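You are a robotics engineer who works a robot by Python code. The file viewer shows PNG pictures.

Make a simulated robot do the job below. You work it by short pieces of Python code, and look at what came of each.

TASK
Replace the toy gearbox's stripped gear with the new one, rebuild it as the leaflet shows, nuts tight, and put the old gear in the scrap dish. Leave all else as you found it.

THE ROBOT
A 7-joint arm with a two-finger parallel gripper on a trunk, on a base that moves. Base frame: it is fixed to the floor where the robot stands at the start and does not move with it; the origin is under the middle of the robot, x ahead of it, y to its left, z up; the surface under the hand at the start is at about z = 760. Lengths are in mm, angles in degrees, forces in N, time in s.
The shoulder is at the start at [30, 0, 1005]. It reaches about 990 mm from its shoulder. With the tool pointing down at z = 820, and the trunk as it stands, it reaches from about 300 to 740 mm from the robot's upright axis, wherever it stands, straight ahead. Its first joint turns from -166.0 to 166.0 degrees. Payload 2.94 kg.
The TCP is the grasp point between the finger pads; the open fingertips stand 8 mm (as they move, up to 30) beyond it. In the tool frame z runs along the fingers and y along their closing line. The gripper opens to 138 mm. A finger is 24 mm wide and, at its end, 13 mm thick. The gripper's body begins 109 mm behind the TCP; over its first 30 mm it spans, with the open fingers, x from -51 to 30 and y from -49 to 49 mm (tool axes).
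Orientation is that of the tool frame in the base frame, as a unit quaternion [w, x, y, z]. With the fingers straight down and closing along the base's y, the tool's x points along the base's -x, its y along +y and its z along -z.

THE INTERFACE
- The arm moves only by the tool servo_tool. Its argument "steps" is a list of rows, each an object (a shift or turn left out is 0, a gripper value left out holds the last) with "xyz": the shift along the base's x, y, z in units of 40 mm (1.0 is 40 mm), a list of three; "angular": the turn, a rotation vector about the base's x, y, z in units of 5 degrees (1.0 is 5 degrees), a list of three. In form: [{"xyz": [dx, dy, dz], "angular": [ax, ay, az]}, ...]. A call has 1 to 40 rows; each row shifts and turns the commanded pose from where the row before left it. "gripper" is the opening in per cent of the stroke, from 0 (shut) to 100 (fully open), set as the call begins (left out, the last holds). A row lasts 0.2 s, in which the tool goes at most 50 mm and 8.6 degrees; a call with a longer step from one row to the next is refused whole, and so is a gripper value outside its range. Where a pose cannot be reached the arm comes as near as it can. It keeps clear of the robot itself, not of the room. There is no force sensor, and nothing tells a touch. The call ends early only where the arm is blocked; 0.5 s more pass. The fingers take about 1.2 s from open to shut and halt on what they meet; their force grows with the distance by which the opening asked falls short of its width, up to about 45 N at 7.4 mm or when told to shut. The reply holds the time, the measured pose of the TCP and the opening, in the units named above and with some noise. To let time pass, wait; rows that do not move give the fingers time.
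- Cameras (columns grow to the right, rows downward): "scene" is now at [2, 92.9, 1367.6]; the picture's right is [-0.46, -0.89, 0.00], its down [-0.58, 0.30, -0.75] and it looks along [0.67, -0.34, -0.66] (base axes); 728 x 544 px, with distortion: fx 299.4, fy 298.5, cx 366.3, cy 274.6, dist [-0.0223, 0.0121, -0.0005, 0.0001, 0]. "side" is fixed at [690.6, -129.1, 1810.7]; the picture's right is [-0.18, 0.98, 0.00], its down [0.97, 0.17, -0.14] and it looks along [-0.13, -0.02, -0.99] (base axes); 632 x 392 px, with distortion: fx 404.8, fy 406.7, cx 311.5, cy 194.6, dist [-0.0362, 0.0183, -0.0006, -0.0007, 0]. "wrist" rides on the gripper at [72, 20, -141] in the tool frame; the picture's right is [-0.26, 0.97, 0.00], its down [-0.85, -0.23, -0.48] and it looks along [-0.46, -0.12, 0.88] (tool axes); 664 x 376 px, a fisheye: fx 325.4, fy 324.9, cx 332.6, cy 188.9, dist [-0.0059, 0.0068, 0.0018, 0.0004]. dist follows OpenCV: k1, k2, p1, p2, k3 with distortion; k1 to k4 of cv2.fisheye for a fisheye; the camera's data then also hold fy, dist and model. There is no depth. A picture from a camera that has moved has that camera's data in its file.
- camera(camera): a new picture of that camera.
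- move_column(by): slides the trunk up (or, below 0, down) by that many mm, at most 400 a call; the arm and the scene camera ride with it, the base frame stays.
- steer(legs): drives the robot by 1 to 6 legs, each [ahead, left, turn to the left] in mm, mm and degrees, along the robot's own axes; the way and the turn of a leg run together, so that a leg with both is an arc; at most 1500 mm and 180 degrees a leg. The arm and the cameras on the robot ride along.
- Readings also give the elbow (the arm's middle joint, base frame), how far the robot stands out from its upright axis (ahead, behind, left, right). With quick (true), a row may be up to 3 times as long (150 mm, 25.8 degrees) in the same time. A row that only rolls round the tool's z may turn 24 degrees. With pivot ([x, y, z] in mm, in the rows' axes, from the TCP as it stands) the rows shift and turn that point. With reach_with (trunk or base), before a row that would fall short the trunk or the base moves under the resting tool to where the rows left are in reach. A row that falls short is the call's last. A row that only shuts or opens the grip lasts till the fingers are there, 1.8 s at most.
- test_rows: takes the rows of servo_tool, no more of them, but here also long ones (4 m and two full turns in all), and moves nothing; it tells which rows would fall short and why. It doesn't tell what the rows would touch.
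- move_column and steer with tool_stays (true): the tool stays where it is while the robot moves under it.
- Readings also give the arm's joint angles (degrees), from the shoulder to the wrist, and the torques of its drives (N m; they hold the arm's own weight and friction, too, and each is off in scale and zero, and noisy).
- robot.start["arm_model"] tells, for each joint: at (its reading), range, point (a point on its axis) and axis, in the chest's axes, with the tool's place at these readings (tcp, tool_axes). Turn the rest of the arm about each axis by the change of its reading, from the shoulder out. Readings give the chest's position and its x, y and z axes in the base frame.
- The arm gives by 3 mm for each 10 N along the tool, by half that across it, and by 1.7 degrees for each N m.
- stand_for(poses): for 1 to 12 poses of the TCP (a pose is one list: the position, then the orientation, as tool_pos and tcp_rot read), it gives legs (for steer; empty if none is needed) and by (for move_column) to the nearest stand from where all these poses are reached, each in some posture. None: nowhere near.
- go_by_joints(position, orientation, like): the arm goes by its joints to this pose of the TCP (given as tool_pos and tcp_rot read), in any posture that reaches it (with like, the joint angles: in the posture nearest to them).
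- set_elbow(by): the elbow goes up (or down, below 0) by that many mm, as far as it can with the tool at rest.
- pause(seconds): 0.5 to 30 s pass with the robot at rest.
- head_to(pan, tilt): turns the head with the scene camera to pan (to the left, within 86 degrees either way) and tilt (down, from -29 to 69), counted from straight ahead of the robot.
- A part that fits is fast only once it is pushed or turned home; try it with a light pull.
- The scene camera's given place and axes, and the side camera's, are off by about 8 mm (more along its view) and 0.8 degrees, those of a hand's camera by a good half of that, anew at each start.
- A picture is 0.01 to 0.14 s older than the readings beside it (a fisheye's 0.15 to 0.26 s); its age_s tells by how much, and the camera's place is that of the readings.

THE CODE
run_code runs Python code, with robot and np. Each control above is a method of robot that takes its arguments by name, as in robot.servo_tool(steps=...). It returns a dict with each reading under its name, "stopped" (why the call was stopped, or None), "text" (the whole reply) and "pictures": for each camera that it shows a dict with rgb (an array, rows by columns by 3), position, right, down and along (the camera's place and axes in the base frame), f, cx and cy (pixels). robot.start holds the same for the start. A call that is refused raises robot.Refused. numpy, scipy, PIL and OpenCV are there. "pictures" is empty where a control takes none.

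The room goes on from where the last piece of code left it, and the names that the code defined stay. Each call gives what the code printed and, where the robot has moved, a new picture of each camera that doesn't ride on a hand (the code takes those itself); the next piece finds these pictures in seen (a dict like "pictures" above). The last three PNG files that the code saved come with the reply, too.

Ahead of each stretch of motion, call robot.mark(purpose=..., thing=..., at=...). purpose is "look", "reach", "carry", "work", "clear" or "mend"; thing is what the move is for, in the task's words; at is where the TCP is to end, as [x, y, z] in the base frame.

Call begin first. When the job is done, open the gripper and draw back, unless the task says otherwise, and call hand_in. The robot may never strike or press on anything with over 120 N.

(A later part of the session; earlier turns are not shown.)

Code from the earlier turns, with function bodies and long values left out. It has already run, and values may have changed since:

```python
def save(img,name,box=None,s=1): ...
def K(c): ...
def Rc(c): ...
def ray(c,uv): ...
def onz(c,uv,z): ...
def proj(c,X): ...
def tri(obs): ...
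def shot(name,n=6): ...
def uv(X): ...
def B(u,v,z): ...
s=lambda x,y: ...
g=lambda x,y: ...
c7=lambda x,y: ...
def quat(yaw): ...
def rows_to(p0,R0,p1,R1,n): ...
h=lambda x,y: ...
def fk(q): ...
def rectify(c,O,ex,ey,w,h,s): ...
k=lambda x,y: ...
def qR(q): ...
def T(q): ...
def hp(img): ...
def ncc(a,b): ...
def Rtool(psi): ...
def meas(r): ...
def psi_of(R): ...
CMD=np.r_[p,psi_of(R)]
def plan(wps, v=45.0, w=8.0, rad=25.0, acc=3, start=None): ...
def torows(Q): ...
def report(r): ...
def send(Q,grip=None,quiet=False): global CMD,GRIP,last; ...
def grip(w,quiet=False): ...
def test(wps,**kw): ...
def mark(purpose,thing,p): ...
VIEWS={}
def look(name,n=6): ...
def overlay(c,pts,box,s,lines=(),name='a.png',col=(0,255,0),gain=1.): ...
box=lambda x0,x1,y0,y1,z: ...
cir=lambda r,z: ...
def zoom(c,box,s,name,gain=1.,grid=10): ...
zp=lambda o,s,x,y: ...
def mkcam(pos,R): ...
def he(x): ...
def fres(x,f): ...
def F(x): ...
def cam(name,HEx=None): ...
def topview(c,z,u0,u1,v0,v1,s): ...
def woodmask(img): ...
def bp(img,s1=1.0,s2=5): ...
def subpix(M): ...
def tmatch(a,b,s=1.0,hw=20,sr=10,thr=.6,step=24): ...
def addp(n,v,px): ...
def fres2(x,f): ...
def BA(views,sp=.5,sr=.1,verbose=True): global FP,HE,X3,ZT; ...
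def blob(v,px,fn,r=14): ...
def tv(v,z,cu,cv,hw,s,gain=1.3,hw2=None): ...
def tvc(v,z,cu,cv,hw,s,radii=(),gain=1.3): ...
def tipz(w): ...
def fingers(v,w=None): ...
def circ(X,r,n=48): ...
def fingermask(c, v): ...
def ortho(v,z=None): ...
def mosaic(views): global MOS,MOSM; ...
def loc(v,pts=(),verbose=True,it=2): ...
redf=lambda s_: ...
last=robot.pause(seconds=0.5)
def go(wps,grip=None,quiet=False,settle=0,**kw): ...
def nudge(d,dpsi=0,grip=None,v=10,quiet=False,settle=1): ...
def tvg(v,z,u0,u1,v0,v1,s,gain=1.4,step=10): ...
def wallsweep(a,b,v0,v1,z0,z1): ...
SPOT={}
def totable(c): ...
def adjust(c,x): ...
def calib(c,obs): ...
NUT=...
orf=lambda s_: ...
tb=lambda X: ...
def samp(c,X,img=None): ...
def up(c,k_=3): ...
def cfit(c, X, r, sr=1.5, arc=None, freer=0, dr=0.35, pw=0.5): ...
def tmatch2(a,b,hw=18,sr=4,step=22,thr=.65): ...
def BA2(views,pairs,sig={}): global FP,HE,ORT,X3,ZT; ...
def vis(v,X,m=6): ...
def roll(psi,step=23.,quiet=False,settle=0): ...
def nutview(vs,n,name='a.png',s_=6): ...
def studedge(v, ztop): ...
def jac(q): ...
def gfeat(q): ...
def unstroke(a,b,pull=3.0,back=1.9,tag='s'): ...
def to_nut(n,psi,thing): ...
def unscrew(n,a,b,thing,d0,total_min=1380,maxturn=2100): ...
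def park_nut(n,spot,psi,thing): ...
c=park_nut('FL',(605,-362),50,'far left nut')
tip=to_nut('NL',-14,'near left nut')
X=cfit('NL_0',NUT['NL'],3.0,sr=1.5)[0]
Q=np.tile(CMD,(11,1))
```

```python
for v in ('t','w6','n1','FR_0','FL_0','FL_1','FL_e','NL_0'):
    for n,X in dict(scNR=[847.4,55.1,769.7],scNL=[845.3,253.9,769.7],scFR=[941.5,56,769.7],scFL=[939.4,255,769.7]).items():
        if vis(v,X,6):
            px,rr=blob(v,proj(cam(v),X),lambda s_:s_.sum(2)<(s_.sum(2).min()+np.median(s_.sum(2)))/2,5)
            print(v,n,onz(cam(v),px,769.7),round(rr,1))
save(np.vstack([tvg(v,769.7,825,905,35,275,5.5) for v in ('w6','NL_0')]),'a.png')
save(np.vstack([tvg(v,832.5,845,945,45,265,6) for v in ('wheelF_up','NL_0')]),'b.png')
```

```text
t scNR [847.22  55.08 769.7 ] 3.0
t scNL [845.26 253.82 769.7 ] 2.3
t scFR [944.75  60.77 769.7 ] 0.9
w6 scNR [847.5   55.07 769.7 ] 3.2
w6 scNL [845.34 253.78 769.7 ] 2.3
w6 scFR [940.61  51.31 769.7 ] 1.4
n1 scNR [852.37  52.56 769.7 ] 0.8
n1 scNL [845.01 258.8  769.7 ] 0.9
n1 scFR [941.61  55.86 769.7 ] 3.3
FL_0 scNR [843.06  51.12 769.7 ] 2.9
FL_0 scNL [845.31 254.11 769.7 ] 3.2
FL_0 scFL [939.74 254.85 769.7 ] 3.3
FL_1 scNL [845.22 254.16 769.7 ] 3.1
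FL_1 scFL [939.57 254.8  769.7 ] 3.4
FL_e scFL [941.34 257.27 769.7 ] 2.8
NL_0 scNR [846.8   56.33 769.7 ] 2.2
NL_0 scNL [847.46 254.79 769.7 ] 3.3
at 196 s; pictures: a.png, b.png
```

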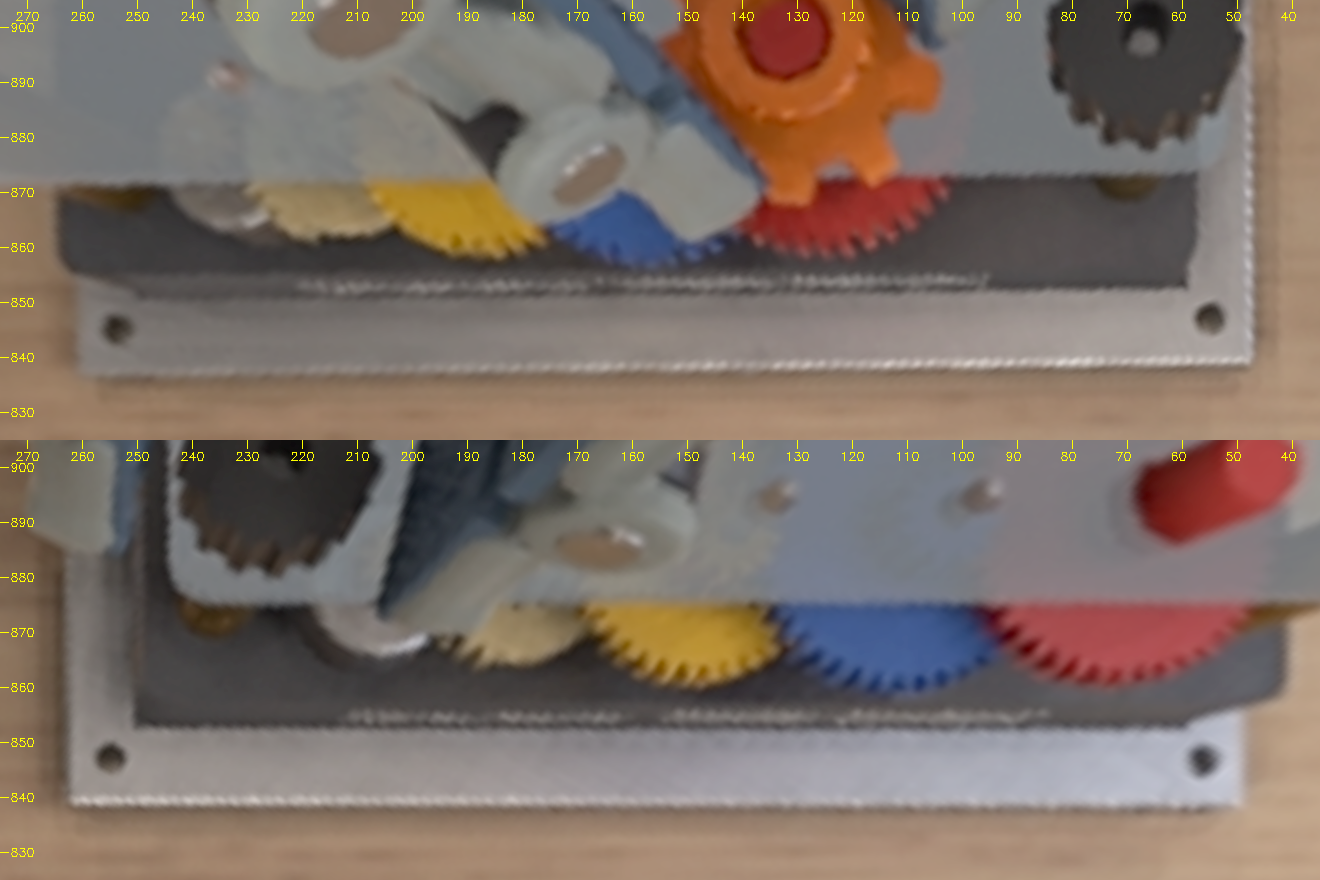

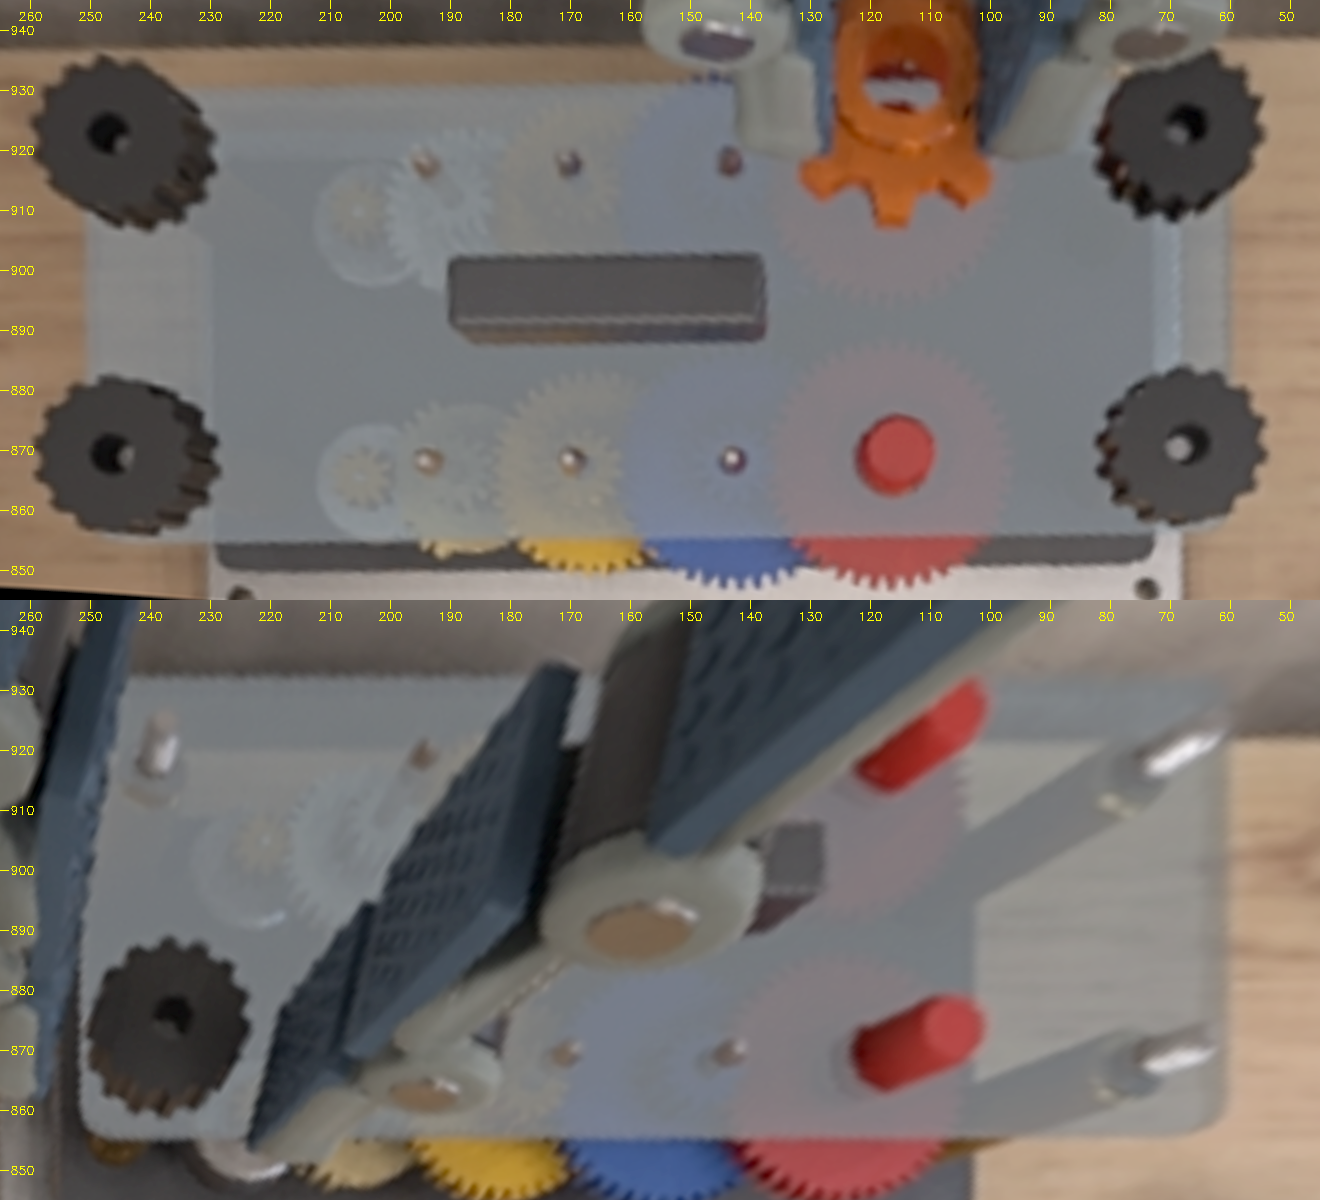

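```python
NUT['NL'][:2]=X[:2]
print(unscrew('NL',-14,196,'near left nut',[1.7,-.1,-1.4]))
nutview(['NL_1','NL_e'],'NL')
save(VIEWS['NL_e'],'b.png',None,2)
```

```text
NL_1 n 103 rms 0.56 corr [ 1.48 -0.34  1.03 -0.09  0.01 -0.06] sd [0.07 0.06 0.15] 
    TCP [869.08 239.24 864.23] tip [869.13 239.2  834.23] rot [-0.08 -0.1   0.29] true-cmd [-0.6  -0.85  0.73]
1 210 w 24.6 free None tq [0.82, -16.71, 2.66, -5.16, -0.25, -0.48, 0.06] q7 -172.5
2 420 w 24.7 free -18.45 tq [0.44, -17.09, 3.3, -5.21, -0.2, -0.08, 0.02] q7 -170.7
3 630 w 24.5 free -18.47 tq [0.57, -17.99, 3.44, -5.75, -0.07, 0.01, 0.12] q7 -171.1
4 840 w 24.4 free -18.15 tq [0.36, -17.25, 3.05, -4.93, -0.2, -0.17, 0.03] q7 -170.6
5 1050 w 24.6 free -18.55 tq [1.99, -18.02, 2.79, -6.2, -0.46, -0.19, 0.09] q7 -171.2
6 1260 w 24.5 free -18.4 tq [0.58, -17.25, 3.07, -5.04, -0.16, -0.09, -0.03] q7 -170.7
7 1470 w 24.5 free -18.56 tq [0.1, -18.27, 2.92, -5.38, -0.09, 0.02, 0.12] q7 -171.6
NL_e n 31 rms 0.76 corr [-0.35 -1.85  0.45  0.04  0.21 -0.15] sd [0.22 0.19 0.28] 
    TCP [869.18 238.32 869.95] tip [869.1  238.28 839.95] rot [-0.07  0.16  0.27] true-cmd [-0.5  -1.77  0.17]
True
at 237 s; pictures: scene, side, a.png, b.png
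```

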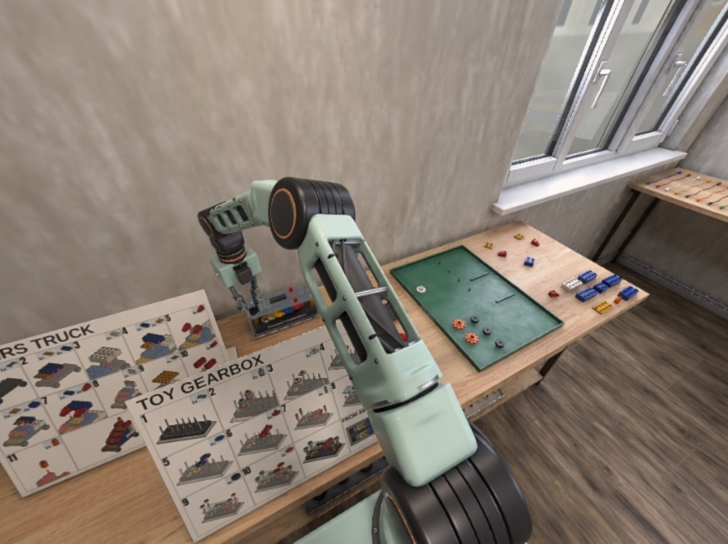

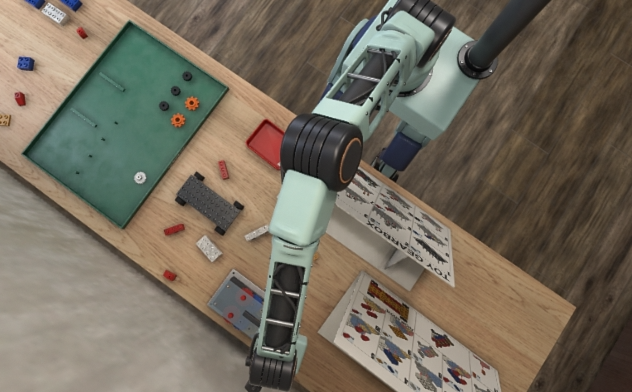

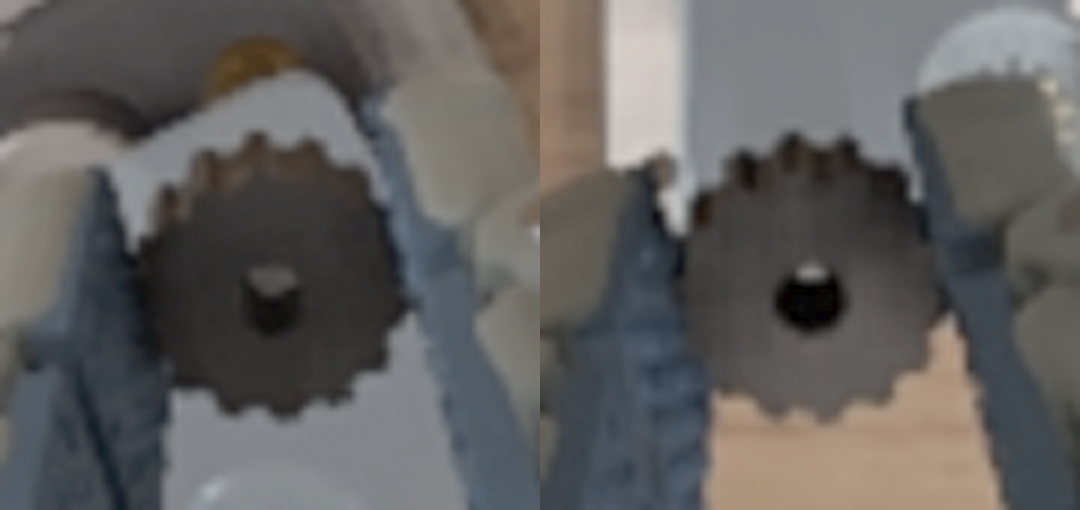

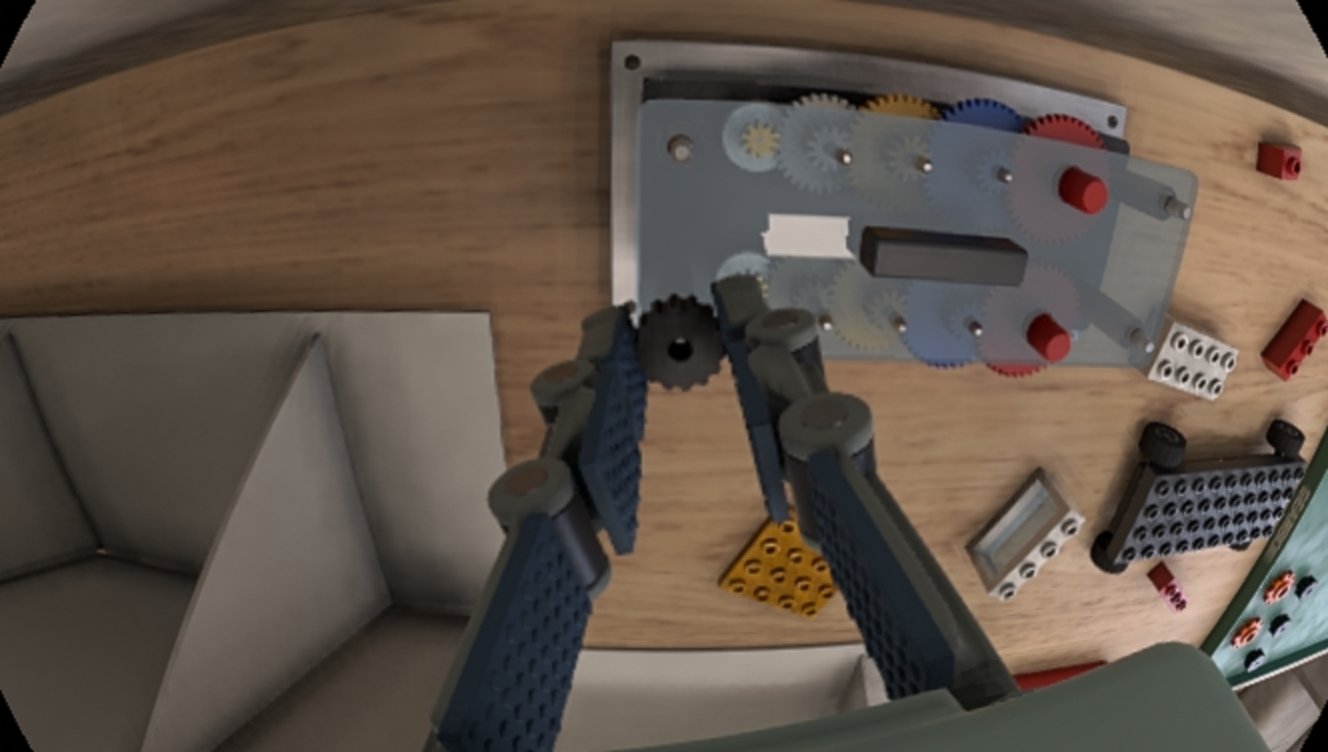

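```python
c=park_nut('NL',(655,-362),70,'near left nut'); zoom(c,(260,90,420,230),5,'a.png',1.3)
save(np.vstack([tvg(v,z,830,960,35,275,5.5) for v,z in (('NL_e',769.7),('NL_e',832.5))]),'b.png')
```

```text
t 242.1 cmd [ 655.  -362.   795.3   70. ] err [-1.11 -1.39 -0.7 ] rot [-0.15 -0.17  0.28] w 24.5 stop None 
   q [47.8, 60.7, -2.4, 69.3, 2.8, 49.8, -120.7] tq [-0.36, -18.14, 0.23, -5.25, -0.07, -0.02, 0.07]
at 242 s; pictures: scene, side, a.png, b.png
```

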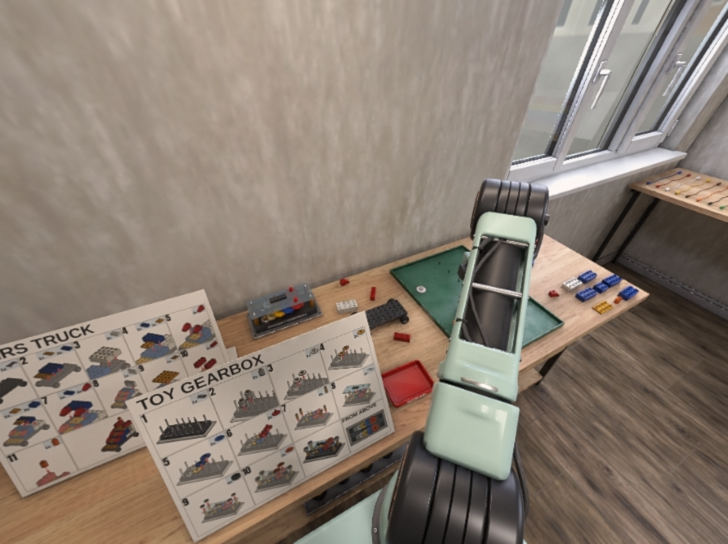

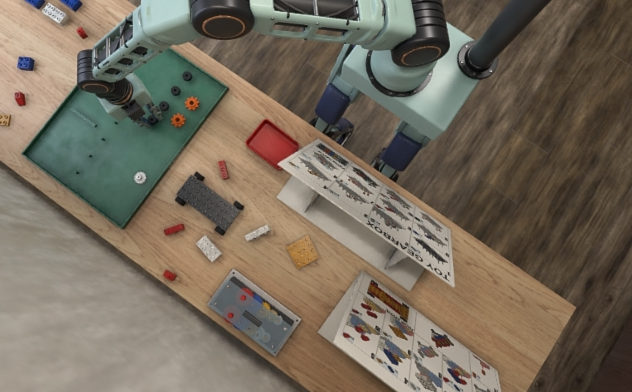

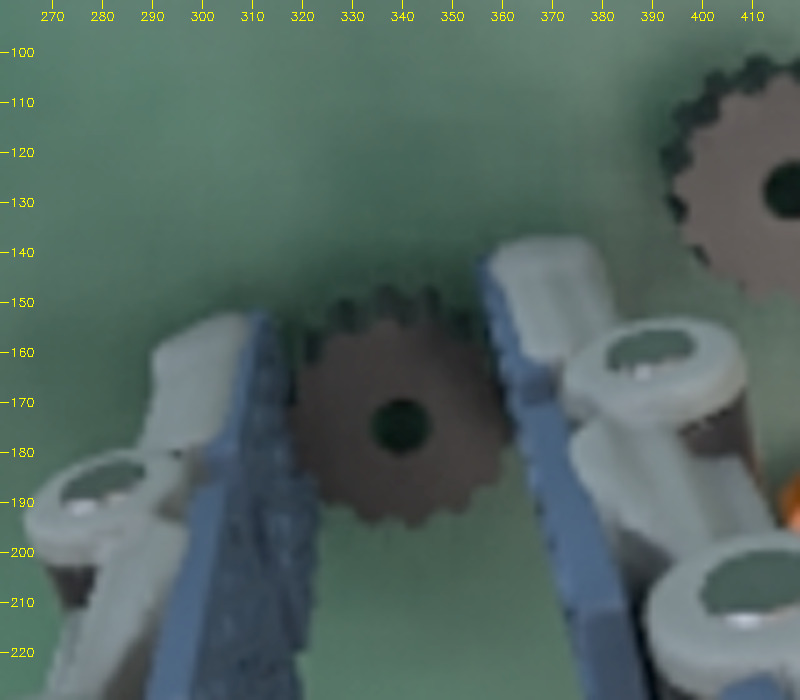

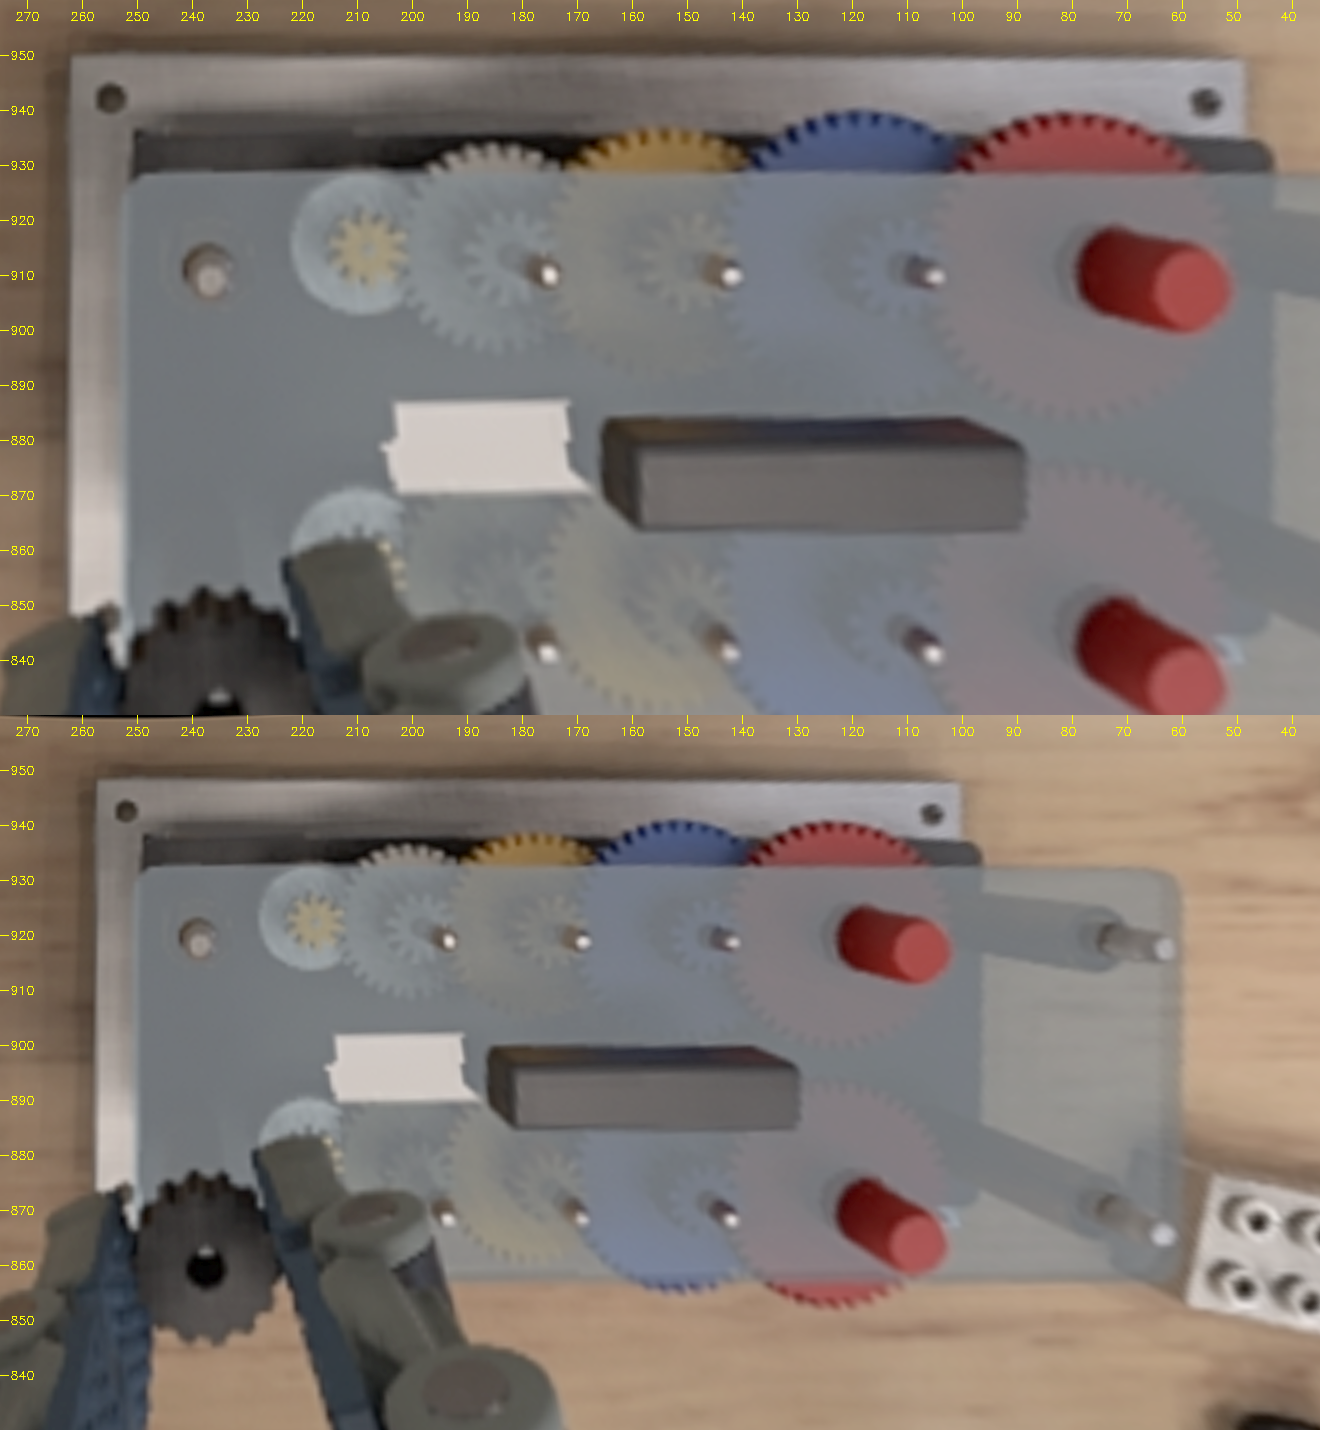

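```python
nudge([0,0,-1.5],settle=0)
SPOT['NL']=dict(cmd=CMD.copy(),p=meas(last)[0])
mark('clear','near left nut',(655,-362,830))
nudge([0,0,.3],grip=33,settle=1,quiet=True)
go([(655,-362,830,71)],quiet=True) if 0 else None
mark('reach','gearbox cover',(894,158,865))
wp=[(655,-362,865,72),(888,150,905,90),(894.2,159.5,882,90,20)]
go(wp,settle=1,rad=40,w=8.4)
look('c0');tip=loc('c0')
save(VIEWS['c0'],'a.png',None,2)
save(tvg('c0',844.5,845,945,45,265,6),'b.png')
```

```text
t 242.4 cmd [ 655.  -362.   793.8   70. ] err [-1.16 -1.3   0.8 ] rot [-0.31 -0.34  0.28] w 24.5 stop None 
   q [47.8, 60.7, -2.4, 69.3, 2.7, 49.7, -120.7] tq [0.11, -16.79, 0.3, -5.3, -0.08, -0.11, 0.11]
t 247.4 cmd [894.2 159.5 882.   90. ] err [ 0.78 -1.43 -0.1 ] rot [ 0.25 -0.03  0.09] w 32.7 stop None 
   q [-2.8, 58.3, 2.9, 58.2, -2.5, 63.5, -84.3] tq [-0.05, -18.69, 0.99, -5.89, -0.01, -0.06, 0.12]
c0 n 98 rms 0.42 corr [-1.19 -0.72 -0.15  0.06 -0.   -0.04] sd [0.05 0.12 0.2 ] 
    TCP [893.79 157.36 881.75] tip [893.8  157.52 851.75] rot [ 0.32 -0.03  0.05] true-cmd [-0.41 -2.14 -0.25]
at 247 s; pictures: scene, side, a.png, b.png
```

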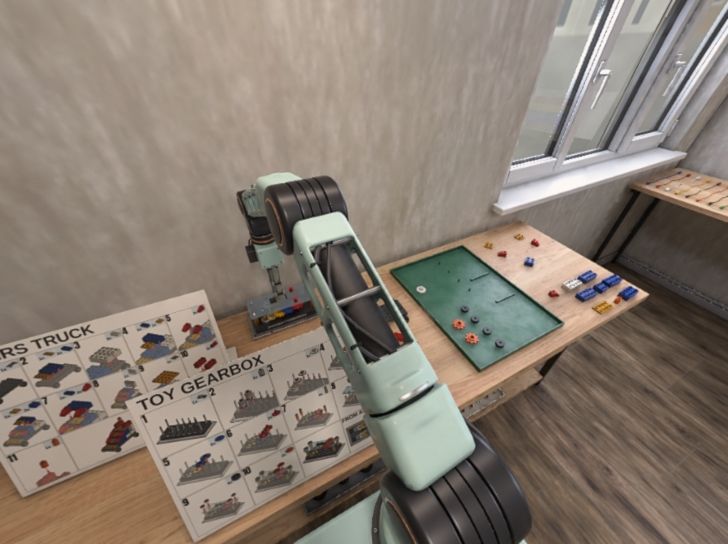

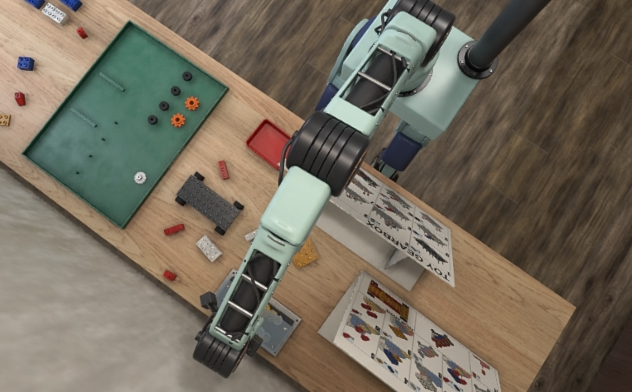

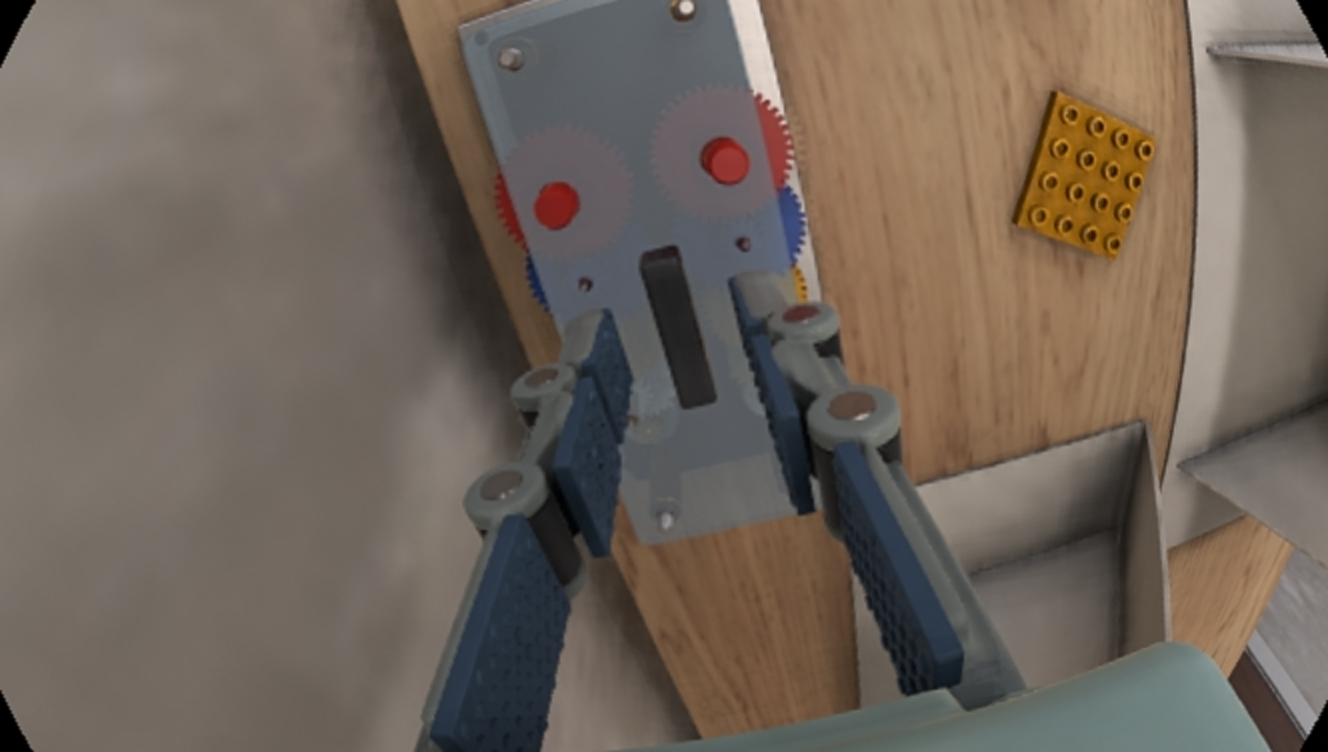

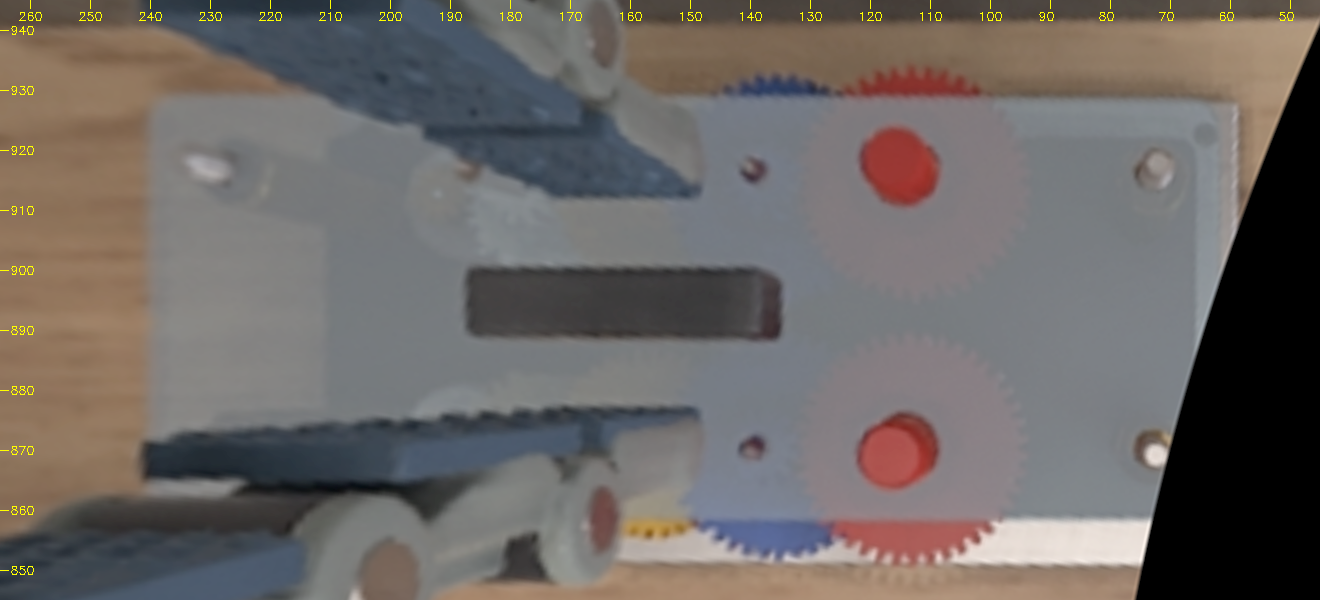

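```python
def edgefit(c,P0,P1,nrm,sr=2.,n=25,sign=0):
    # offsets along nrm of the strongest edge near the segment P0-P1
    if isinstance(c,str): c=cam(c)
    cu=up(c);P0,P1,nrm=[np.array(a,float) for a in (P0,P1,nrm)];ts=np.linspace(0,1,n);ds=np.arange(-sr,sr+.001,.05)
    X=P0+ts[:,None,None]*(P1-P0)+ds[None,:,None]*nrm
    S=samp(cu,X,cu['rgb']);D=S[:,6:]-S[:,:-6];G=np.linalg.norm(D,axis=2) if not sign else sign*D.sum(2)
    off=[]
    for g_ in G:
        i=g_.argmax();lo,hi=max(i-8,0),i+9;w=np.clip(g_[lo:hi]-.6*g_[i],0,None);off.append((ds[3:-3][lo:hi]*w).sum()/max(w.sum(),1e-9))
    off=np.array(off);A=np.c_[np.ones(n),ts-.5];w=np.ones(n)
    for it in range(5):
        co=np.linalg.lstsq(A*w[:,None],off*w,rcond=None)[0];r=off-A@co;w=1/np.sqrt(1+(r/.2)**2)
    return co[0],np.degrees(co[1]/np.linalg.norm(P1-P0)),np.median(np.abs(r))
print(edgefit('c0',[889,142,844.5],[889,184,844.5],[1,0,0]),edgefit('c0',[900.3,142,844.5],[900.3,184,844.5],[1,0,0]))
print(edgefit('c0',[856.5,100,832.3],[856.5,140,832.3],[1,0,0]),edgefit('c0',[932,75,832.3],[932,150,832.3],[1,0,0]))
nudge(np.array([894.6,158,834.8])-tip,dpsi=-.3,grip=20,v=9)
look('c1');tip=loc('c1')
print(edgefit('c1',[889,142,844.5],[889,184,844.5],[1,0,0]),edgefit('c1',[900.3,142,844.5],[900.3,184,844.5],[1,0,0]))
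overlay(cam('c1'),[],(270,100,420,240),7,fingers('c1'),'a.png',gain=1.6)
```

```text
(np.float64(-0.1811980297046696), np.float64(0.5588336338248097), np.float64(0.08469663117825715)) (np.float64(0.10030417407100384), np.float64(0.1532166528782245), np.float64(0.0729956598163888))
(np.float64(0.28818496644134217), np.float64(0.14391359266940118), np.float64(0.09393321822583528)) (np.float64(0.5303153433285829), np.float64(0.5008400912092841), np.float64(0.07203435259123026))
t 248.3 cmd [895.   159.98 865.05  89.7 ] err [-0.62 -0.86 -0.85] rot [0.32 0.07 0.39] w 19.9 stop None 
   q [-2.9, 59.8, 3.0, 58.2, -2.6, 62.0, -84.2] tq [0.15, -19.32, 1.0, -5.89, -0.07, -0.07, 0.08]
c1 n 105 rms 0.53 corr [-0.11 -0.86  2.44  0.09 -0.04 -0.05] sd [0.04 0.11 0.18] 
    TCP [894.27 158.25 866.64] tip [894.25 158.47 836.64] rot [0.41 0.03 0.33] true-cmd [-0.73 -1.72  1.59]
(np.float64(-0.265917961594685), np.float64(0.786656043262129), np.float64(0.08182323649711082)) (np.float64(0.057623496223747406), np.float64(0.1317745753818434), np.float64(0.047365118112659116))
at 248 s; pictures: scene, side, a.png
```

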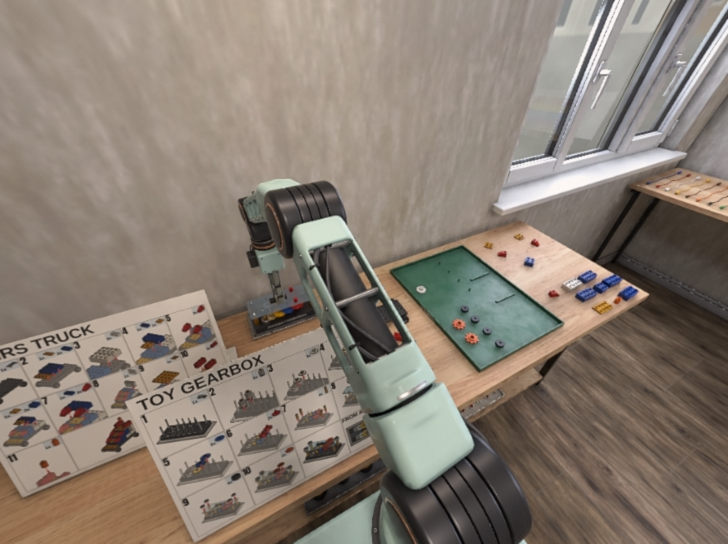

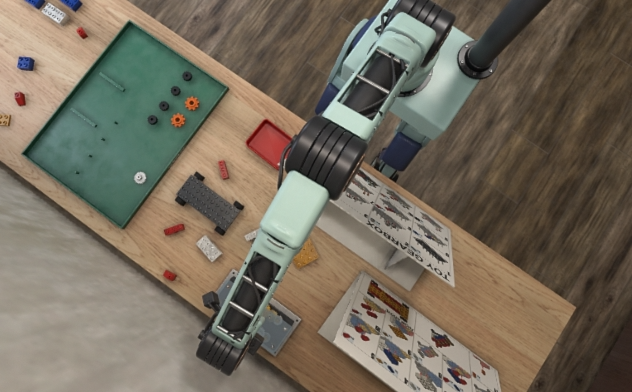

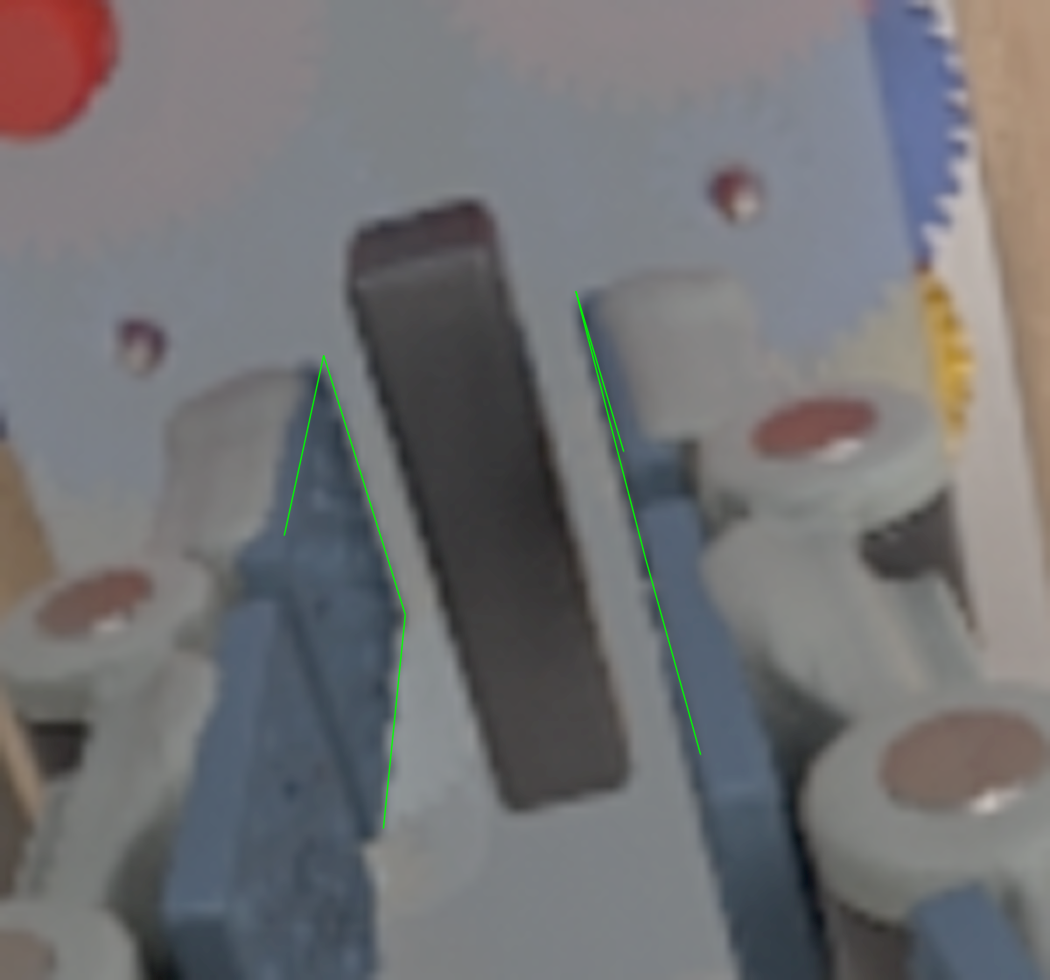

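```python
nudge([.3,0,-1.5],dpsi=-.4,grip=0,settle=2)
look('cover_g');loc('cover_g')
mark('work','gearbox cover',(894.5,158,890))
nudge([0,0,24],v=5)
look('cover_up');loc('cover_up')
save(np.vstack([VIEWS['cover_g']['rgb'],VIEWS['cover_up']['rgb']]),'a.png',None,2)
```

```text
t 249.0 cmd [895.3  159.98 863.55  89.3 ] err [ 0.73  0.58 -1.85] rot [ 0.19 -0.12  0.37] w 12.0 stop None 
   q [-3.0, 60.1, 2.9, 58.0, -2.5, 62.0, -83.7] tq [0.31, -18.13, 0.85, -5.87, -0.04, 0.1, 0.08]
cover_g n 110 rms 0.53 corr [-1.16 -1.05  1.2   0.15  0.14 -0.09] sd [0.04 0.11 0.17] 
    TCP [894.87 159.5  862.9 ] tip [894.86 159.68 832.9 ] rot [0.34 0.02 0.28] true-cmd [-0.43 -0.47 -0.64]
t 250.6 cmd [895.3  159.98 887.55  89.3 ] err [ 0.19 -1.56  1.05] rot [ 0.35 -0.09  0.37] w 12.0 stop None 
   q [-2.9, 58.2, 3.1, 57.3, -2.6, 64.4, -83.7] tq [0.09, -18.69, 0.93, -5.99, -0.07, -0.08, 0.12]
cover_up n 110 rms 0.54 corr [-0.18  0.7  -2.1   0.06 -0.01 -0.12] sd [0.05 0.12 0.18] 
    TCP [895.3  159.12 886.5 ] tip [895.35 159.33 856.5 ] rot [ 0.41 -0.1   0.25] true-cmd [ 0.01 -0.85 -1.04]
at 251 s; pictures: scene, side, a.png
```

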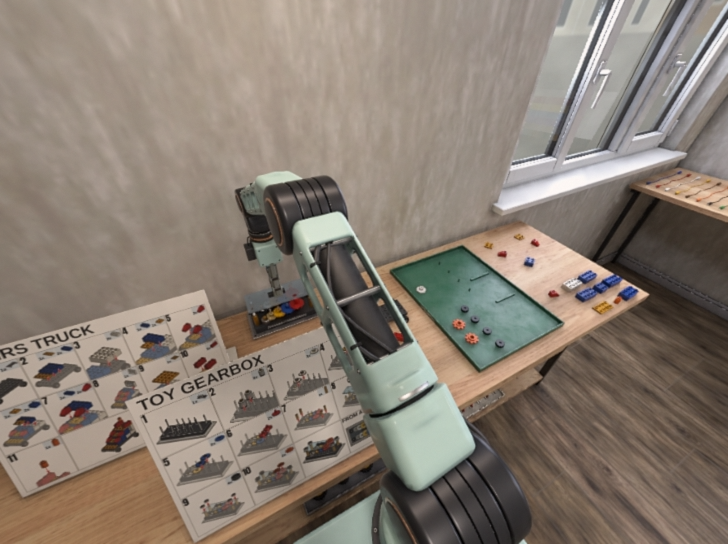

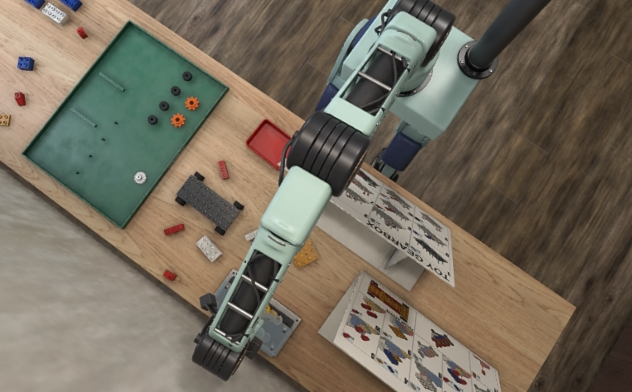

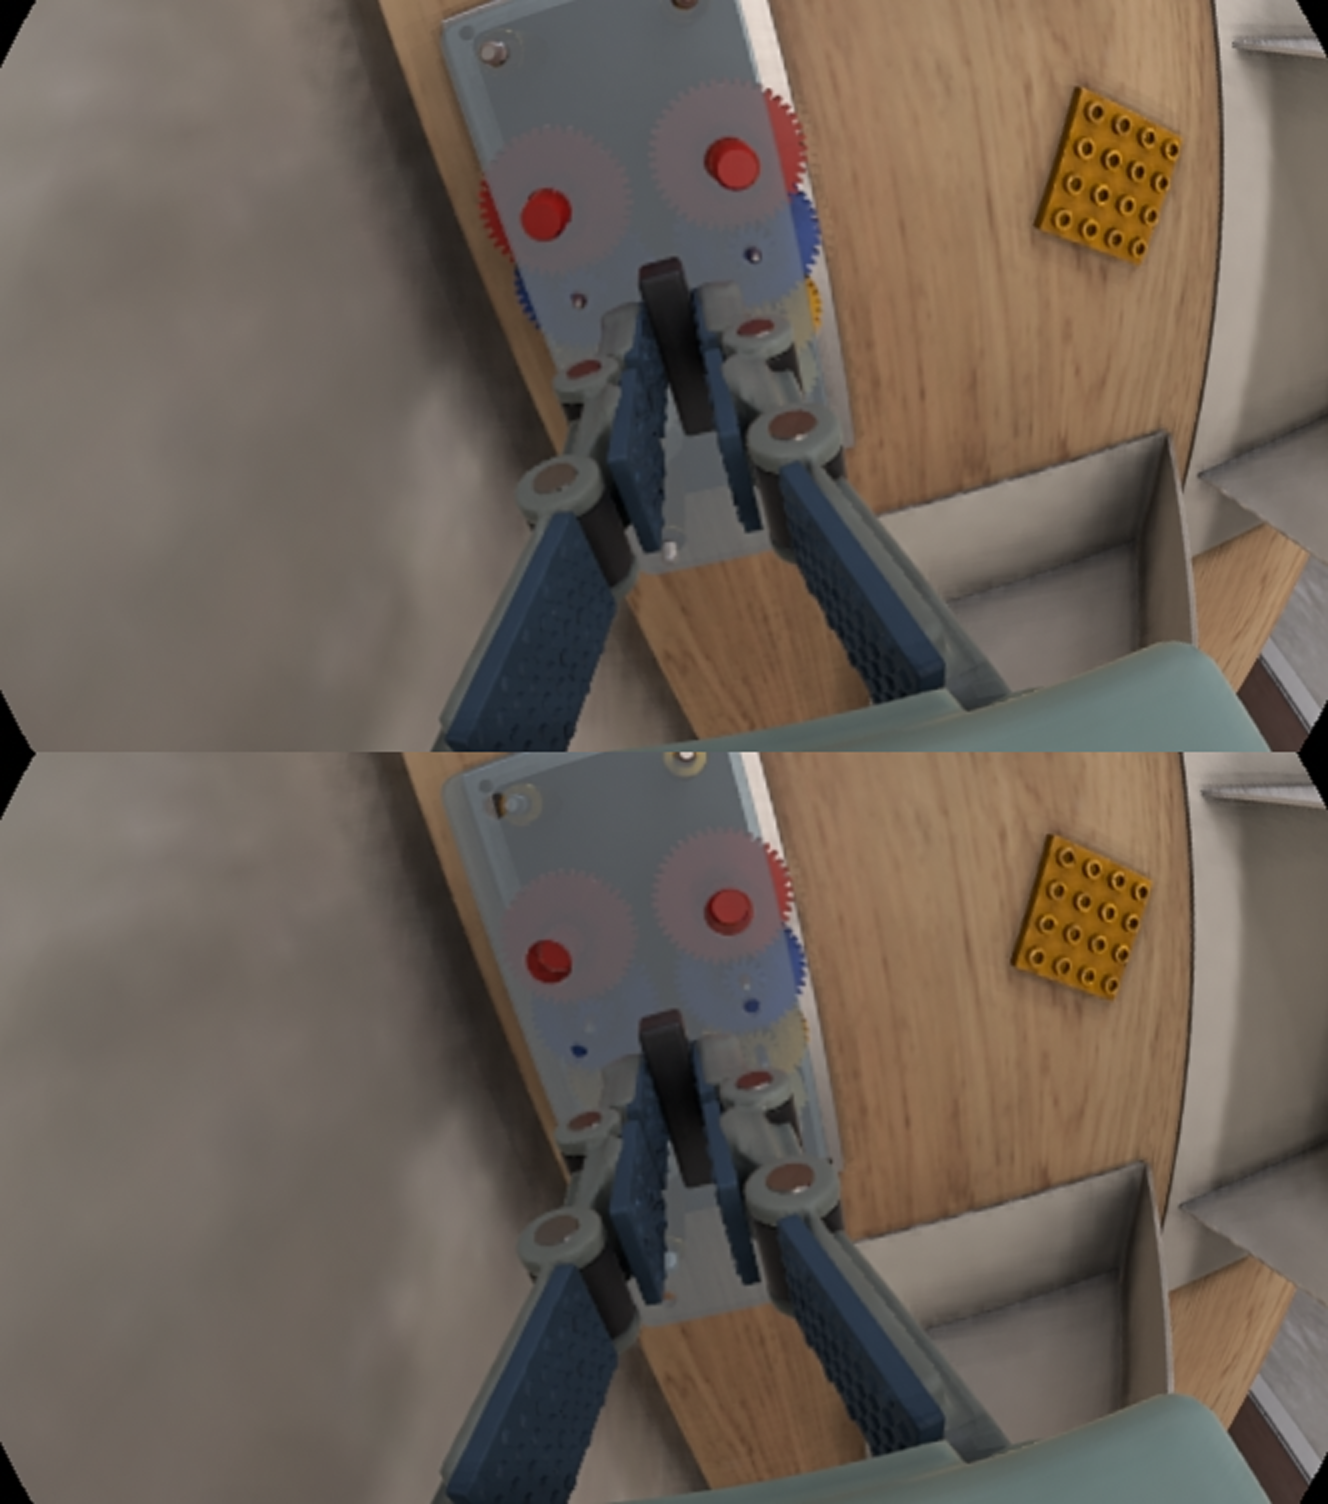

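```python
mark('carry','gearbox cover',(585,-436,797))
wp=[(850,100,903,89.3),(598,-418,865,6),(585,-436,815,0,25)]
test(wp,rad=40)
go(wp,settle=1,rad=40)
c=look('c2'); save(c,'a.png',None,2)
S4=shot('side',6); zoom(S4,(70,40,240,190),7,'b.png')
C4=shot('scene',6); zoom(C4,(235,270,335,350),12,'c.png')
```

```text
every row is in reach
t 255.4 cmd [ 585. -436.  815.    0.] err [-0.19  0.12 -0.7 ] rot [ 0.03 -0.11  0.18] w 12.0 stop None 
   q [48.6, 63.1, -18.8, 63.0, 20.2, 56.9, -68.5] tq [0.34, -19.24, -1.68, -5.69, -0.12, 0.13, 0.02]
at 255 s; pictures: scene, side, a.png, b.png, c.png
```

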